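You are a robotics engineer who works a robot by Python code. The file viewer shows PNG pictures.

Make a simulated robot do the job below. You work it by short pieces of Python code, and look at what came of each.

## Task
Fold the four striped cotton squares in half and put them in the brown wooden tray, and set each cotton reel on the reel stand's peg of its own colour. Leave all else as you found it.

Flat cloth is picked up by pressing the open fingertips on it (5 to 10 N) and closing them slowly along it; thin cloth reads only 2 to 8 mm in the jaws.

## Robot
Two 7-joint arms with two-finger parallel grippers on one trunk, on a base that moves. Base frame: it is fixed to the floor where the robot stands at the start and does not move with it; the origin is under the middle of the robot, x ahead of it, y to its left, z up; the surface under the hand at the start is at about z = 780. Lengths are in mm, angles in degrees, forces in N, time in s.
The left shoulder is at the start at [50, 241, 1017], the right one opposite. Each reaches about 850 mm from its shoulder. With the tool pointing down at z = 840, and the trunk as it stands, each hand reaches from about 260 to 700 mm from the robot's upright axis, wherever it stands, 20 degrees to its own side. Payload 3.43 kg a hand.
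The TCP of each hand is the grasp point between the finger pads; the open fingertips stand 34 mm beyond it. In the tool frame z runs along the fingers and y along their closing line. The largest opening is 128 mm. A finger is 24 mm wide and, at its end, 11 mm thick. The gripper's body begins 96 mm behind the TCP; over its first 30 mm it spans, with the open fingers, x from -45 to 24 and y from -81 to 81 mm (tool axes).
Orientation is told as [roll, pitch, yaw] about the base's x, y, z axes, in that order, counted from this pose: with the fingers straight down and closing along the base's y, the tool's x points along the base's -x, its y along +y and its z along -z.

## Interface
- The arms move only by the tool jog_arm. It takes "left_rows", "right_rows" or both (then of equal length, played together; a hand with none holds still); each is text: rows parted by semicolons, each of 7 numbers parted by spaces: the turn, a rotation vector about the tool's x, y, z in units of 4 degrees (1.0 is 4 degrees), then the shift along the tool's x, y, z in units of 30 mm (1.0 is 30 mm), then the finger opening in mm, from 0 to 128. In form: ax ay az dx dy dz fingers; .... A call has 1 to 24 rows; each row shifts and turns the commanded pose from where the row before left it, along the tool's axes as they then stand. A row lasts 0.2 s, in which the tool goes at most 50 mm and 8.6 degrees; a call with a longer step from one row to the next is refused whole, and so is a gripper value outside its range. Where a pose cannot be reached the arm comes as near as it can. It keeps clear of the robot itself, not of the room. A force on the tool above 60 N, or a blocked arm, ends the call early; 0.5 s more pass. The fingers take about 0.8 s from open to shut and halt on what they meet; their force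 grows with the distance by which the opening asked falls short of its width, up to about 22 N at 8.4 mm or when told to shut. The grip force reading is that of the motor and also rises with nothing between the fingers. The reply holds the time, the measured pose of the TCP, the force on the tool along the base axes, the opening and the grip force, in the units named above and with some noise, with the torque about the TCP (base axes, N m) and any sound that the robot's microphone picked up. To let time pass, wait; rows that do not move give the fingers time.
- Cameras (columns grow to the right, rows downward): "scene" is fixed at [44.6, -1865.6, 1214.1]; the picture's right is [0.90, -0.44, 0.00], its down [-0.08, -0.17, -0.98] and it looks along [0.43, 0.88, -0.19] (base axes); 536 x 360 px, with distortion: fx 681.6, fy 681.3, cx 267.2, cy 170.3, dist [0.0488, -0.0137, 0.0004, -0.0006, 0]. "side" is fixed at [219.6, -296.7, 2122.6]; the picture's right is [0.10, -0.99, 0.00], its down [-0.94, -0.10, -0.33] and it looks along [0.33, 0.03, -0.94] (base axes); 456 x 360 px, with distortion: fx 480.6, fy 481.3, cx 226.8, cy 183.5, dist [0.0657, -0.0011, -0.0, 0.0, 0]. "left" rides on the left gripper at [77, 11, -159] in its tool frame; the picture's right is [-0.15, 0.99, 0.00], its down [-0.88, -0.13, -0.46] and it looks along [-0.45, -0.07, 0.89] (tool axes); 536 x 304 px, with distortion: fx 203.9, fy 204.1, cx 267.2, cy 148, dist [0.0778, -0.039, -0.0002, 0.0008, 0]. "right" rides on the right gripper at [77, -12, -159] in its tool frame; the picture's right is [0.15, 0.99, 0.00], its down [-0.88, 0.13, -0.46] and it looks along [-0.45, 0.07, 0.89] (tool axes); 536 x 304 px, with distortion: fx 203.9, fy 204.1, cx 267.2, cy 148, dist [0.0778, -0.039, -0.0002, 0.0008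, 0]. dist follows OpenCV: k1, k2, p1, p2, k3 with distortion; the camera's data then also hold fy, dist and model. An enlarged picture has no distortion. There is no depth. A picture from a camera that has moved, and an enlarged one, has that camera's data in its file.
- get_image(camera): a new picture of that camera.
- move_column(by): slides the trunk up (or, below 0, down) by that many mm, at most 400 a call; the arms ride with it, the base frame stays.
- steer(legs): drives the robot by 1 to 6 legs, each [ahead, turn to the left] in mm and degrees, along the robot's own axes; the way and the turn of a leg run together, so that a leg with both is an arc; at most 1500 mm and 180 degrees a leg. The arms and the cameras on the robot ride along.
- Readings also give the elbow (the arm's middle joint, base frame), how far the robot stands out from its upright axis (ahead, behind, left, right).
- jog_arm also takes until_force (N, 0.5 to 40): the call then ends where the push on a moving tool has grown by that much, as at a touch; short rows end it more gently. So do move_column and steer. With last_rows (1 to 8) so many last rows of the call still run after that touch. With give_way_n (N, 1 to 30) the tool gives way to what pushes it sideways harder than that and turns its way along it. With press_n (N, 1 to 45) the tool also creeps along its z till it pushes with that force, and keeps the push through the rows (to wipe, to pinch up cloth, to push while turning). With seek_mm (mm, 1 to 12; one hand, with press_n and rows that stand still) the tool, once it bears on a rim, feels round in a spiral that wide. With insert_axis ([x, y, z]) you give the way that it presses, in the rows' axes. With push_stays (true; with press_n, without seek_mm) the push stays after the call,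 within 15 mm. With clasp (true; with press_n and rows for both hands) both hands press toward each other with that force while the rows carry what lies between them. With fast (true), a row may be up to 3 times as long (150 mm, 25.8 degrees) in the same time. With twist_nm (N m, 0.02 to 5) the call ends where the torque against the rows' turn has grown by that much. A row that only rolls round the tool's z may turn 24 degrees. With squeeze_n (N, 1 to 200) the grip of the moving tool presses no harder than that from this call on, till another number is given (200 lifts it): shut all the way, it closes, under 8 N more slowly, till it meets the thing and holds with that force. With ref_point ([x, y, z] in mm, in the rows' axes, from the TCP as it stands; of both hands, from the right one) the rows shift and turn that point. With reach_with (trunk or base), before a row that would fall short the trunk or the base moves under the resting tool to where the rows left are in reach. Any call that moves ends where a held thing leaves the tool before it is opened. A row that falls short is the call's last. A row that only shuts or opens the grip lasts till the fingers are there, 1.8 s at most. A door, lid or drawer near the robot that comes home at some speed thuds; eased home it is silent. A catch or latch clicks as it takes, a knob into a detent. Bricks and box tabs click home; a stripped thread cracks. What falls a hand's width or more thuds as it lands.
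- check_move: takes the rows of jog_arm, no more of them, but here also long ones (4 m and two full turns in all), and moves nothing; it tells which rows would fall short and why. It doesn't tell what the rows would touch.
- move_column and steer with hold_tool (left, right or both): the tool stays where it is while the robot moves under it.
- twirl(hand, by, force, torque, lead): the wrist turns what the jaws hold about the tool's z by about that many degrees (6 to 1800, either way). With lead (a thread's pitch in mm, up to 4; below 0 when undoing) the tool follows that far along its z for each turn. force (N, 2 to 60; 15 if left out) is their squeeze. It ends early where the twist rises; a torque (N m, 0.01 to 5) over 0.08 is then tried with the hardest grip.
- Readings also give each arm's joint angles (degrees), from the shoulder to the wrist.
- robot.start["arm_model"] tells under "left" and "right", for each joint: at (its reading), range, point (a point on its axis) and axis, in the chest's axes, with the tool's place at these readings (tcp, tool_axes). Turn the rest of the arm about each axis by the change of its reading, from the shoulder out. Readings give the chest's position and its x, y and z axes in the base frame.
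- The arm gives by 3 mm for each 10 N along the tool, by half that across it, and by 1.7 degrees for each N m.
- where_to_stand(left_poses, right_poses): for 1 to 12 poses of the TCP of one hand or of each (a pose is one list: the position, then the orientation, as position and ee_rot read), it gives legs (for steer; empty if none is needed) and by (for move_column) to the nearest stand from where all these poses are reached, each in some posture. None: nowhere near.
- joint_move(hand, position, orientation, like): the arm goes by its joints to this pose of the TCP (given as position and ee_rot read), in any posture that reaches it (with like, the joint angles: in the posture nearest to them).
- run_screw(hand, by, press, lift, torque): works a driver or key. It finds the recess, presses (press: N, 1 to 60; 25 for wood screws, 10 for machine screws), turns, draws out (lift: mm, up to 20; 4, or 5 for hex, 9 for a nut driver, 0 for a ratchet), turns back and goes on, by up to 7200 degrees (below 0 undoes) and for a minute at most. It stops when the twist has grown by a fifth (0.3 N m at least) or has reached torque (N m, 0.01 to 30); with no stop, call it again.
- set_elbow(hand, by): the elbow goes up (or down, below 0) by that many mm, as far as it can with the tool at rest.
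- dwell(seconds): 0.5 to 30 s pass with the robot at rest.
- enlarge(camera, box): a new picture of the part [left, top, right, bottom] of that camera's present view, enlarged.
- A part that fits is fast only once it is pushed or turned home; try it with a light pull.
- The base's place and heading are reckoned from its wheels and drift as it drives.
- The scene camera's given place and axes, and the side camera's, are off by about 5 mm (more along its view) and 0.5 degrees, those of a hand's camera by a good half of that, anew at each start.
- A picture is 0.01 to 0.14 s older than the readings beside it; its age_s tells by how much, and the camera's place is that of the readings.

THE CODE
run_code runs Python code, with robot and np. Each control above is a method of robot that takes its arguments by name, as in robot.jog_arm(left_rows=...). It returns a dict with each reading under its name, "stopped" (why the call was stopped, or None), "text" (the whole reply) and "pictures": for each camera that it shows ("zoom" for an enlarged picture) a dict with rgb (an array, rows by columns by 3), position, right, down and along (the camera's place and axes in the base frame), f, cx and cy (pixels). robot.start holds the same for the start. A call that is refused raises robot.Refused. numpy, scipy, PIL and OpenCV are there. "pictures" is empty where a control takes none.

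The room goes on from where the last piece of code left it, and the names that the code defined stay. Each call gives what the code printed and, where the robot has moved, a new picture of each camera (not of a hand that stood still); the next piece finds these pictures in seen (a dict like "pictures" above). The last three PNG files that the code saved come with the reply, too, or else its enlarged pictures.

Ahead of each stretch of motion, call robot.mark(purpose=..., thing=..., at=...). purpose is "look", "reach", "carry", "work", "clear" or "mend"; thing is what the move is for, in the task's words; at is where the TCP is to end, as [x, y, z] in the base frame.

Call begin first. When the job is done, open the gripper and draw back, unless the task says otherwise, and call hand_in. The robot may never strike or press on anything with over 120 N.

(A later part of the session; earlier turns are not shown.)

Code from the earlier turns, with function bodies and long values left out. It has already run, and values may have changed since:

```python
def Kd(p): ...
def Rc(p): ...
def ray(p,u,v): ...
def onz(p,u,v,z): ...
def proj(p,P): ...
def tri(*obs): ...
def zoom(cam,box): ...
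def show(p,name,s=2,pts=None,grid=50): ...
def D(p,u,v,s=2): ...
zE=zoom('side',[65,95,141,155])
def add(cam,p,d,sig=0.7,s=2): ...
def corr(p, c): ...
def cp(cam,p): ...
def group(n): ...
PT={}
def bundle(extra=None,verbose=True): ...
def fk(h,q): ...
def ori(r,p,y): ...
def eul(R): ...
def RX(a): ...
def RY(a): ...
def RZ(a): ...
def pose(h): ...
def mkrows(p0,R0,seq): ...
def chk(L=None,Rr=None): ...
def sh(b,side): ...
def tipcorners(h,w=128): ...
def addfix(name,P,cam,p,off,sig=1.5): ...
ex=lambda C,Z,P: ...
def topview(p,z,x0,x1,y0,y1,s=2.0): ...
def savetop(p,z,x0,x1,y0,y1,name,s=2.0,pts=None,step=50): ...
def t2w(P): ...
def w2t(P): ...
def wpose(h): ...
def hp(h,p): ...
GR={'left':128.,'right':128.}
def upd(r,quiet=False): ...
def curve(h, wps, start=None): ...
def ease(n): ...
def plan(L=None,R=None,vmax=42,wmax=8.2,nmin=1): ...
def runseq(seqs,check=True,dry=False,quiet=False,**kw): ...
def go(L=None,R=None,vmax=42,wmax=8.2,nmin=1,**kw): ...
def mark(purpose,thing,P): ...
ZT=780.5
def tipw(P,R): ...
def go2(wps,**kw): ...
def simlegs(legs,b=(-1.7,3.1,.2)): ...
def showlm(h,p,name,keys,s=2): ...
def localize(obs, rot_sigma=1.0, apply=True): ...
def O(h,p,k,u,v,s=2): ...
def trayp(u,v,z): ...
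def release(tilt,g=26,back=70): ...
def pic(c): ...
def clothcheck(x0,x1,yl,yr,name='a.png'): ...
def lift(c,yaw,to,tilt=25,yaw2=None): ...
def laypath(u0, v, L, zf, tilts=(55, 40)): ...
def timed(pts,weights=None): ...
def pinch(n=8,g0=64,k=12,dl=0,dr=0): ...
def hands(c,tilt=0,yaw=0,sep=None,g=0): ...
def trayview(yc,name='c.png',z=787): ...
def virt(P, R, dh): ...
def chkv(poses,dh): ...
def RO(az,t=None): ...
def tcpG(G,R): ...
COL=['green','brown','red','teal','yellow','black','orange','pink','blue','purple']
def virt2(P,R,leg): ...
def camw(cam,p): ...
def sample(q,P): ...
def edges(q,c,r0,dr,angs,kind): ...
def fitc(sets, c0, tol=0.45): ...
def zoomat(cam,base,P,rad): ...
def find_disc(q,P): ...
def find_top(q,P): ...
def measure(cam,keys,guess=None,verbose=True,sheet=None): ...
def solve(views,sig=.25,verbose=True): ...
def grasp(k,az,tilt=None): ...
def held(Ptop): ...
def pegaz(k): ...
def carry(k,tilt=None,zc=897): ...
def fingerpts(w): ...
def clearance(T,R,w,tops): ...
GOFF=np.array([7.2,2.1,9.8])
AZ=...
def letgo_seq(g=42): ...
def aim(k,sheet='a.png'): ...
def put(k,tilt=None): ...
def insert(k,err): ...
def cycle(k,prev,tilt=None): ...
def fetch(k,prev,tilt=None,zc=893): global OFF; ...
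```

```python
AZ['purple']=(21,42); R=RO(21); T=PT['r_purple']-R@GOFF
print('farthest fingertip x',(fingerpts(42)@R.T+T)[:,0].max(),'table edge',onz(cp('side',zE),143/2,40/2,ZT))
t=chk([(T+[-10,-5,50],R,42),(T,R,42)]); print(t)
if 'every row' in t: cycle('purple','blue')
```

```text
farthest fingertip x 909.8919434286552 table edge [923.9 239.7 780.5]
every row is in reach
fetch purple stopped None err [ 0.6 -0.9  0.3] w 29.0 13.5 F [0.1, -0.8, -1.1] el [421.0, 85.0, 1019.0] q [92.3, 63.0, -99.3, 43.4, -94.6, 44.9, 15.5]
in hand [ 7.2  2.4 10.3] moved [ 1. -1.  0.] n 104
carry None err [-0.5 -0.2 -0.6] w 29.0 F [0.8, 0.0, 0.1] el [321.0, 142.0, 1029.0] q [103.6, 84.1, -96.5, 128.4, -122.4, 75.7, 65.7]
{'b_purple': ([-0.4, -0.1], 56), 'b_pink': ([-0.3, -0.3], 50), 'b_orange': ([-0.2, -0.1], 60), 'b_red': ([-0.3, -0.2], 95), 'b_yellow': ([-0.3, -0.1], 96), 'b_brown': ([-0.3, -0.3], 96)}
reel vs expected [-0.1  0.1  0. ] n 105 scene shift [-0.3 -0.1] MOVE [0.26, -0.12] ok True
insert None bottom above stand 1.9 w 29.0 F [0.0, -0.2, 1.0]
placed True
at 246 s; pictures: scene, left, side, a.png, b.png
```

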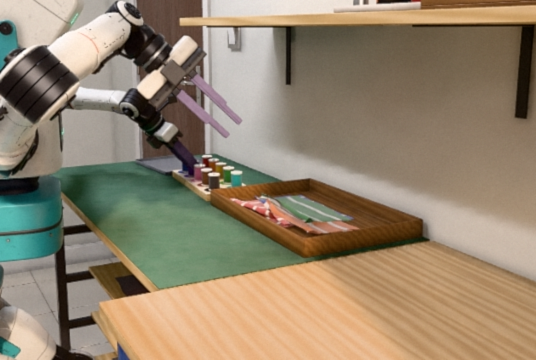

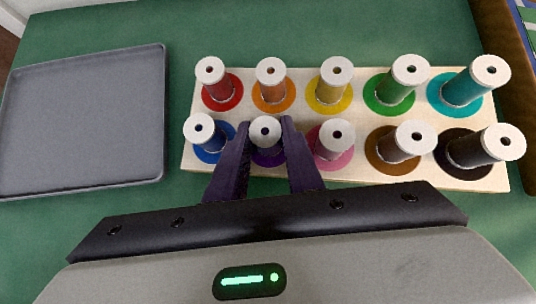

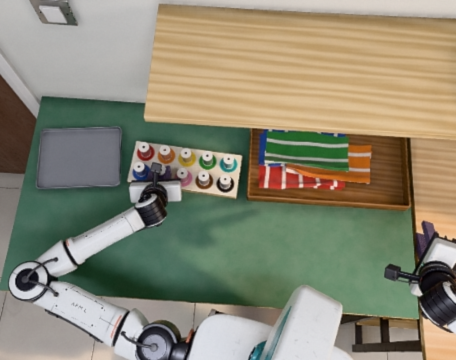

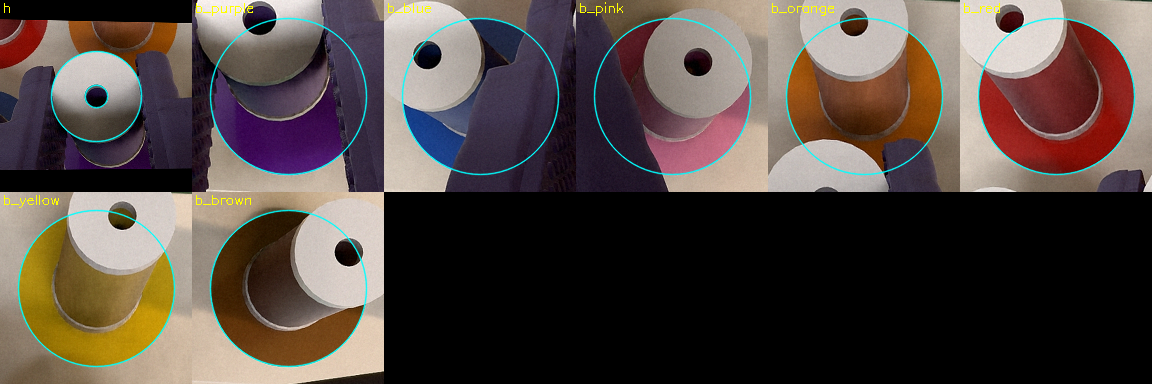

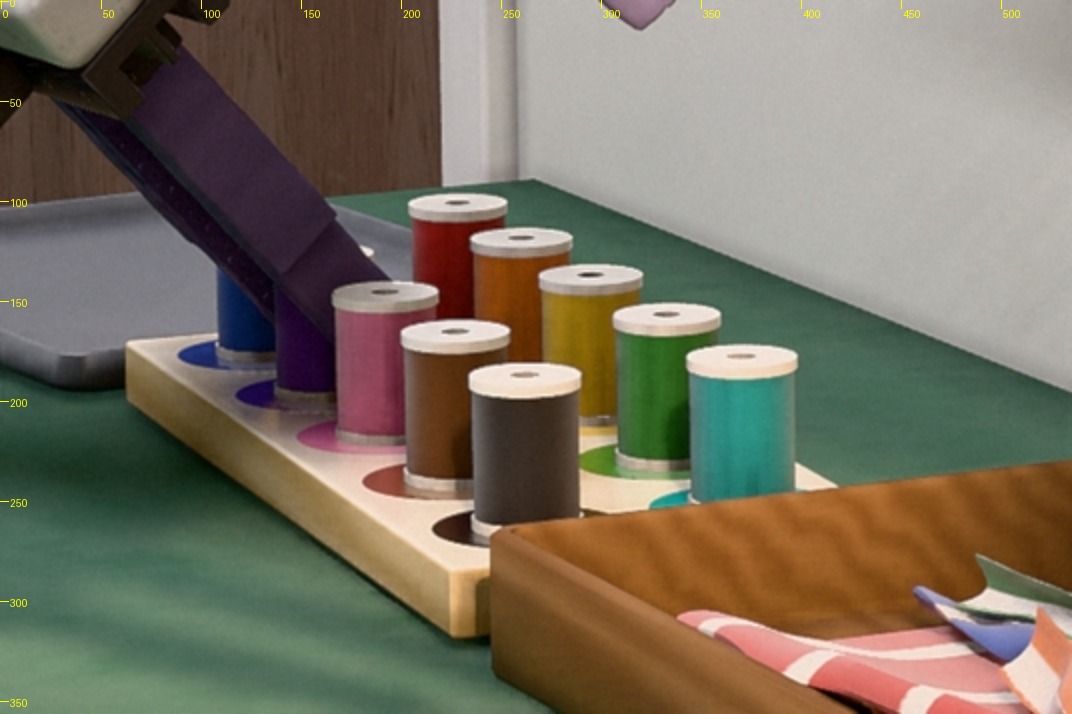

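```python
p,R=wpose('left'); end=np.array([585,10,985.])
mark('clear','purple cotton reel',end)
s=plan(L=[(.3,p+[-6,-1,40],R,42),(.55,p+[-25,5,85],R,42),(1,end,RO(10,35),90)],vmax=36,start=None) if False else None
g0=GR['left']; GR['left']=42
s=plan(L=[(.3,p+[-6,-1,40],R,42),(.55,p+[-25,5,85],R,42),(1,end,RO(10,35),90)],vmax=36); GR['left']=g0
s['left']=[(p,R,33),(p,R,42),(p,R,42)]+s['left']
pr,Rr=wpose('right'); n=len(s['left']); s['right']=[(pr,Rr,22 if i<n-5 else 22+(i-n+6)*13.6) for i in range(n)]
runseq(s)
M=measure('side',['t%s'%k for k in COL],guess={'t%s'%k:PT['b_'+k]+[0,0,40] for k in COL},sheet='a.png')
show(zoom('scene',[150,135,400,270]),'b.png'); show(zoom('side',[110,100,420,225]),'c.png',s=3)
```

```text
t 248.5 stopped: None
  left [584.2  10.3 983.5] [   0.5   34.9 -170.1] F [0.4, 0.3, -0.6] w 90.0 0.1 q [125.8, 96.2, -86.7, 127.1, -96.2, 100.2, 46.4] el [260.0, 156.0, 1009.0]
  right [ 510.  -715.8 1056.4] [  45.8   -0.2 -103.9] F [0.4, 1.1, -0.1] w 90.0 0.2 q [149.5, 65.7, -106.7, 130.3, -89.7, 85.8, -23.6] el [172.0, -911.0, 1138.0]
   left joints allow a turn about the tool's z of [210.0, -120.0]
   right joints allow a turn about the tool's z of [190.0, -140.0]
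  base [131.9, -384.8, -9.7] chest [130.9, -381.4, 1015.9]
tgreen [ 747.4 -191.4  841.2] d [ 1.6 -0.2] n 100 dr 0.04 sd 0.15
tbrown [ 685.5 -187.6  841.2] d [1.6 0.6] n 105 dr 0.01 sd 0.09
tred [756.1  -5.8 841.3] d [ 1.3 -0.2] n 103 dr 0.04 sd 0.13
tteal [ 743.6 -253.2  841.3] d [0.8 0. ] n 92 dr 0.04 sd 0.20
tyellow [ 749.7 -129.2  841.3] d [0.9 0.3] n 103 dr 0.05 sd 0.15
tblack [ 681.6 -249.8  841.3] d [0.7 0.4] n 105 dr 0.02 sd 0.12
torange [752.6 -67.4 841.3] d [0.9 0.1] n 103 dr 0.05 sd 0.18
tpink [ 687.4 -126.7  841.3] d [ 0.6 -0.2] n 105 dr 0.01 sd 0.08
tblue [694.4  -1.5 841.3] d [1.6 1.1] n 105 dr 0.01 sd 0.11
tpurple [691.1 -64.1 841.4] d [1.3 0.4] n 105 dr 0.01 sd 0.10
at 249 s; pictures: scene, right, left, side, a.png, b.png, c.png
```

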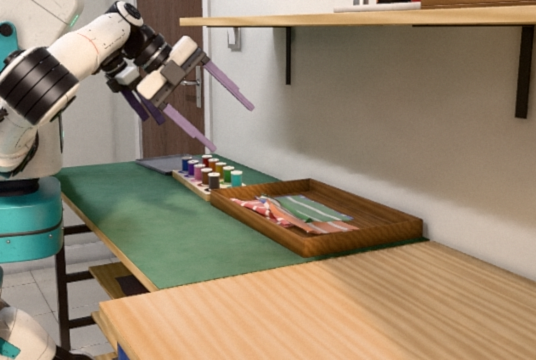

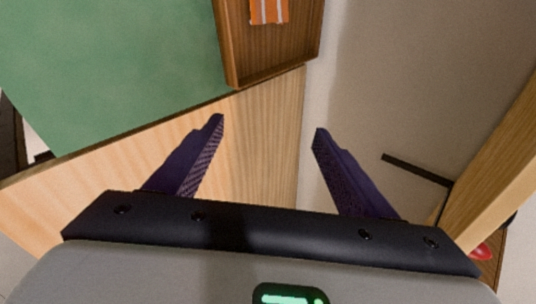

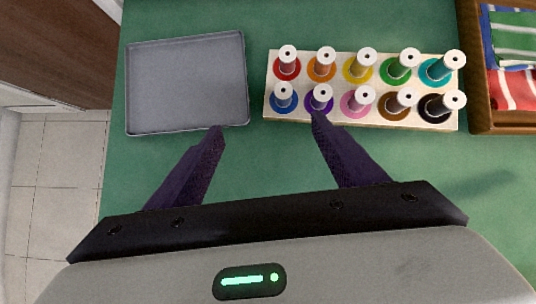

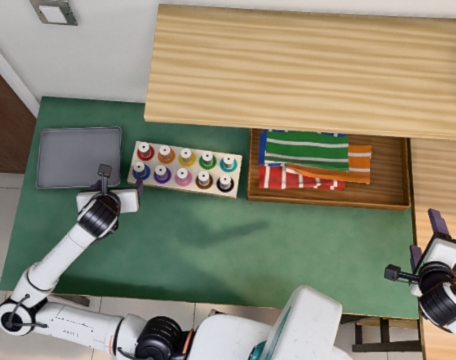

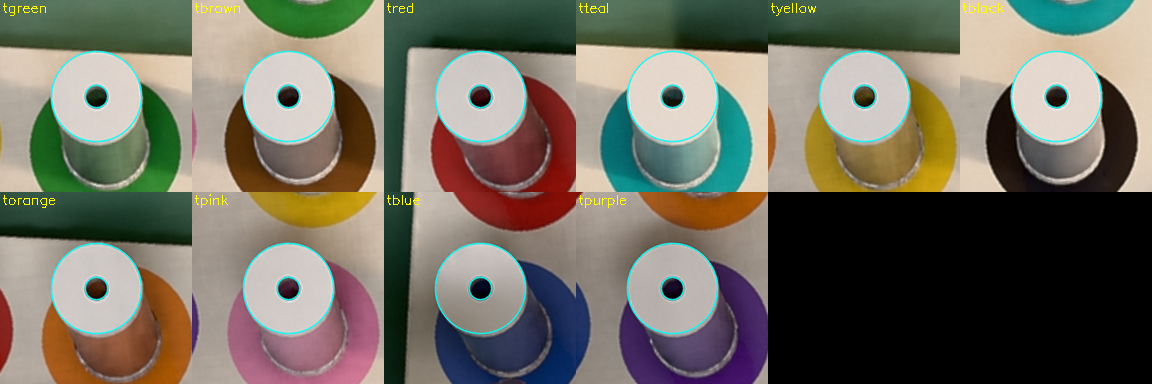

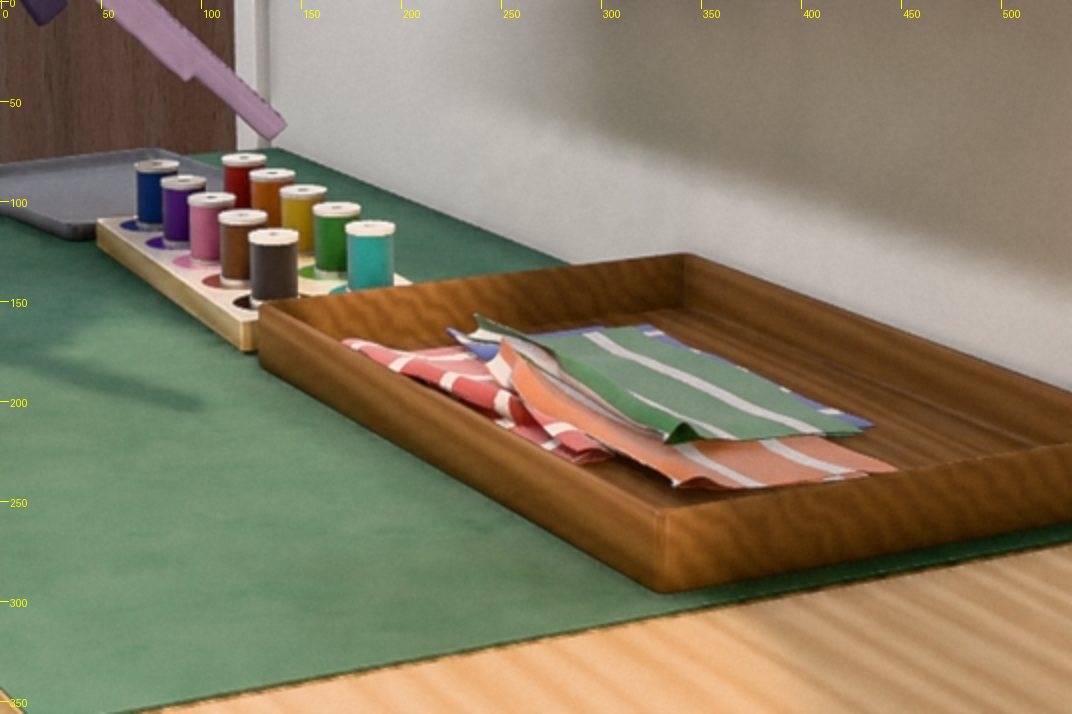

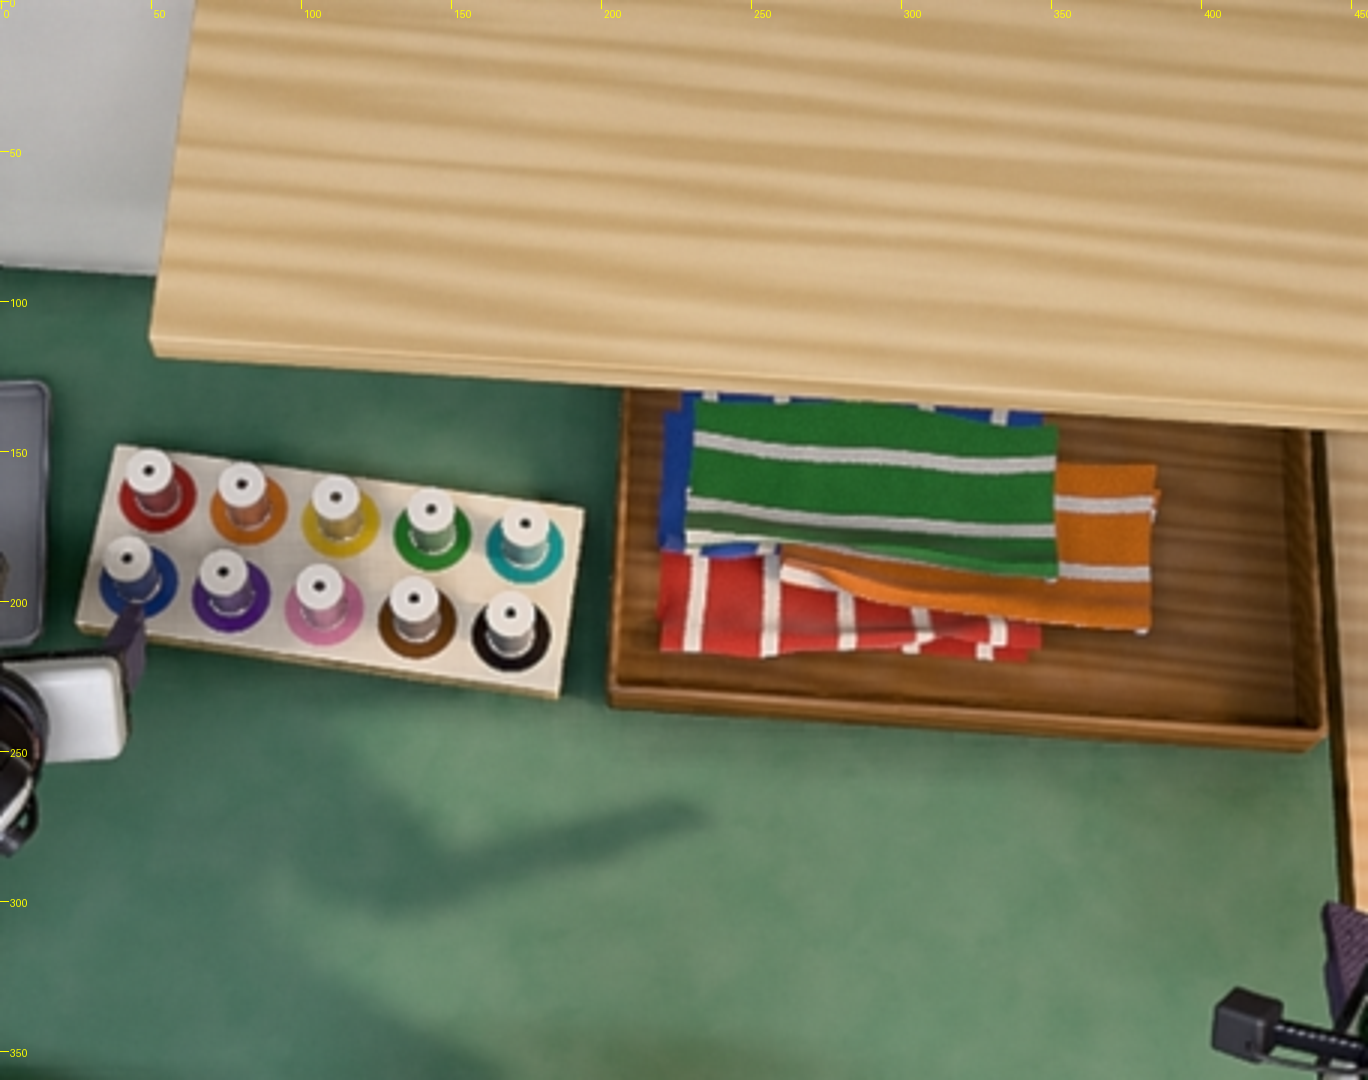

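Request:
hand_in()

```text
Handed in.
```

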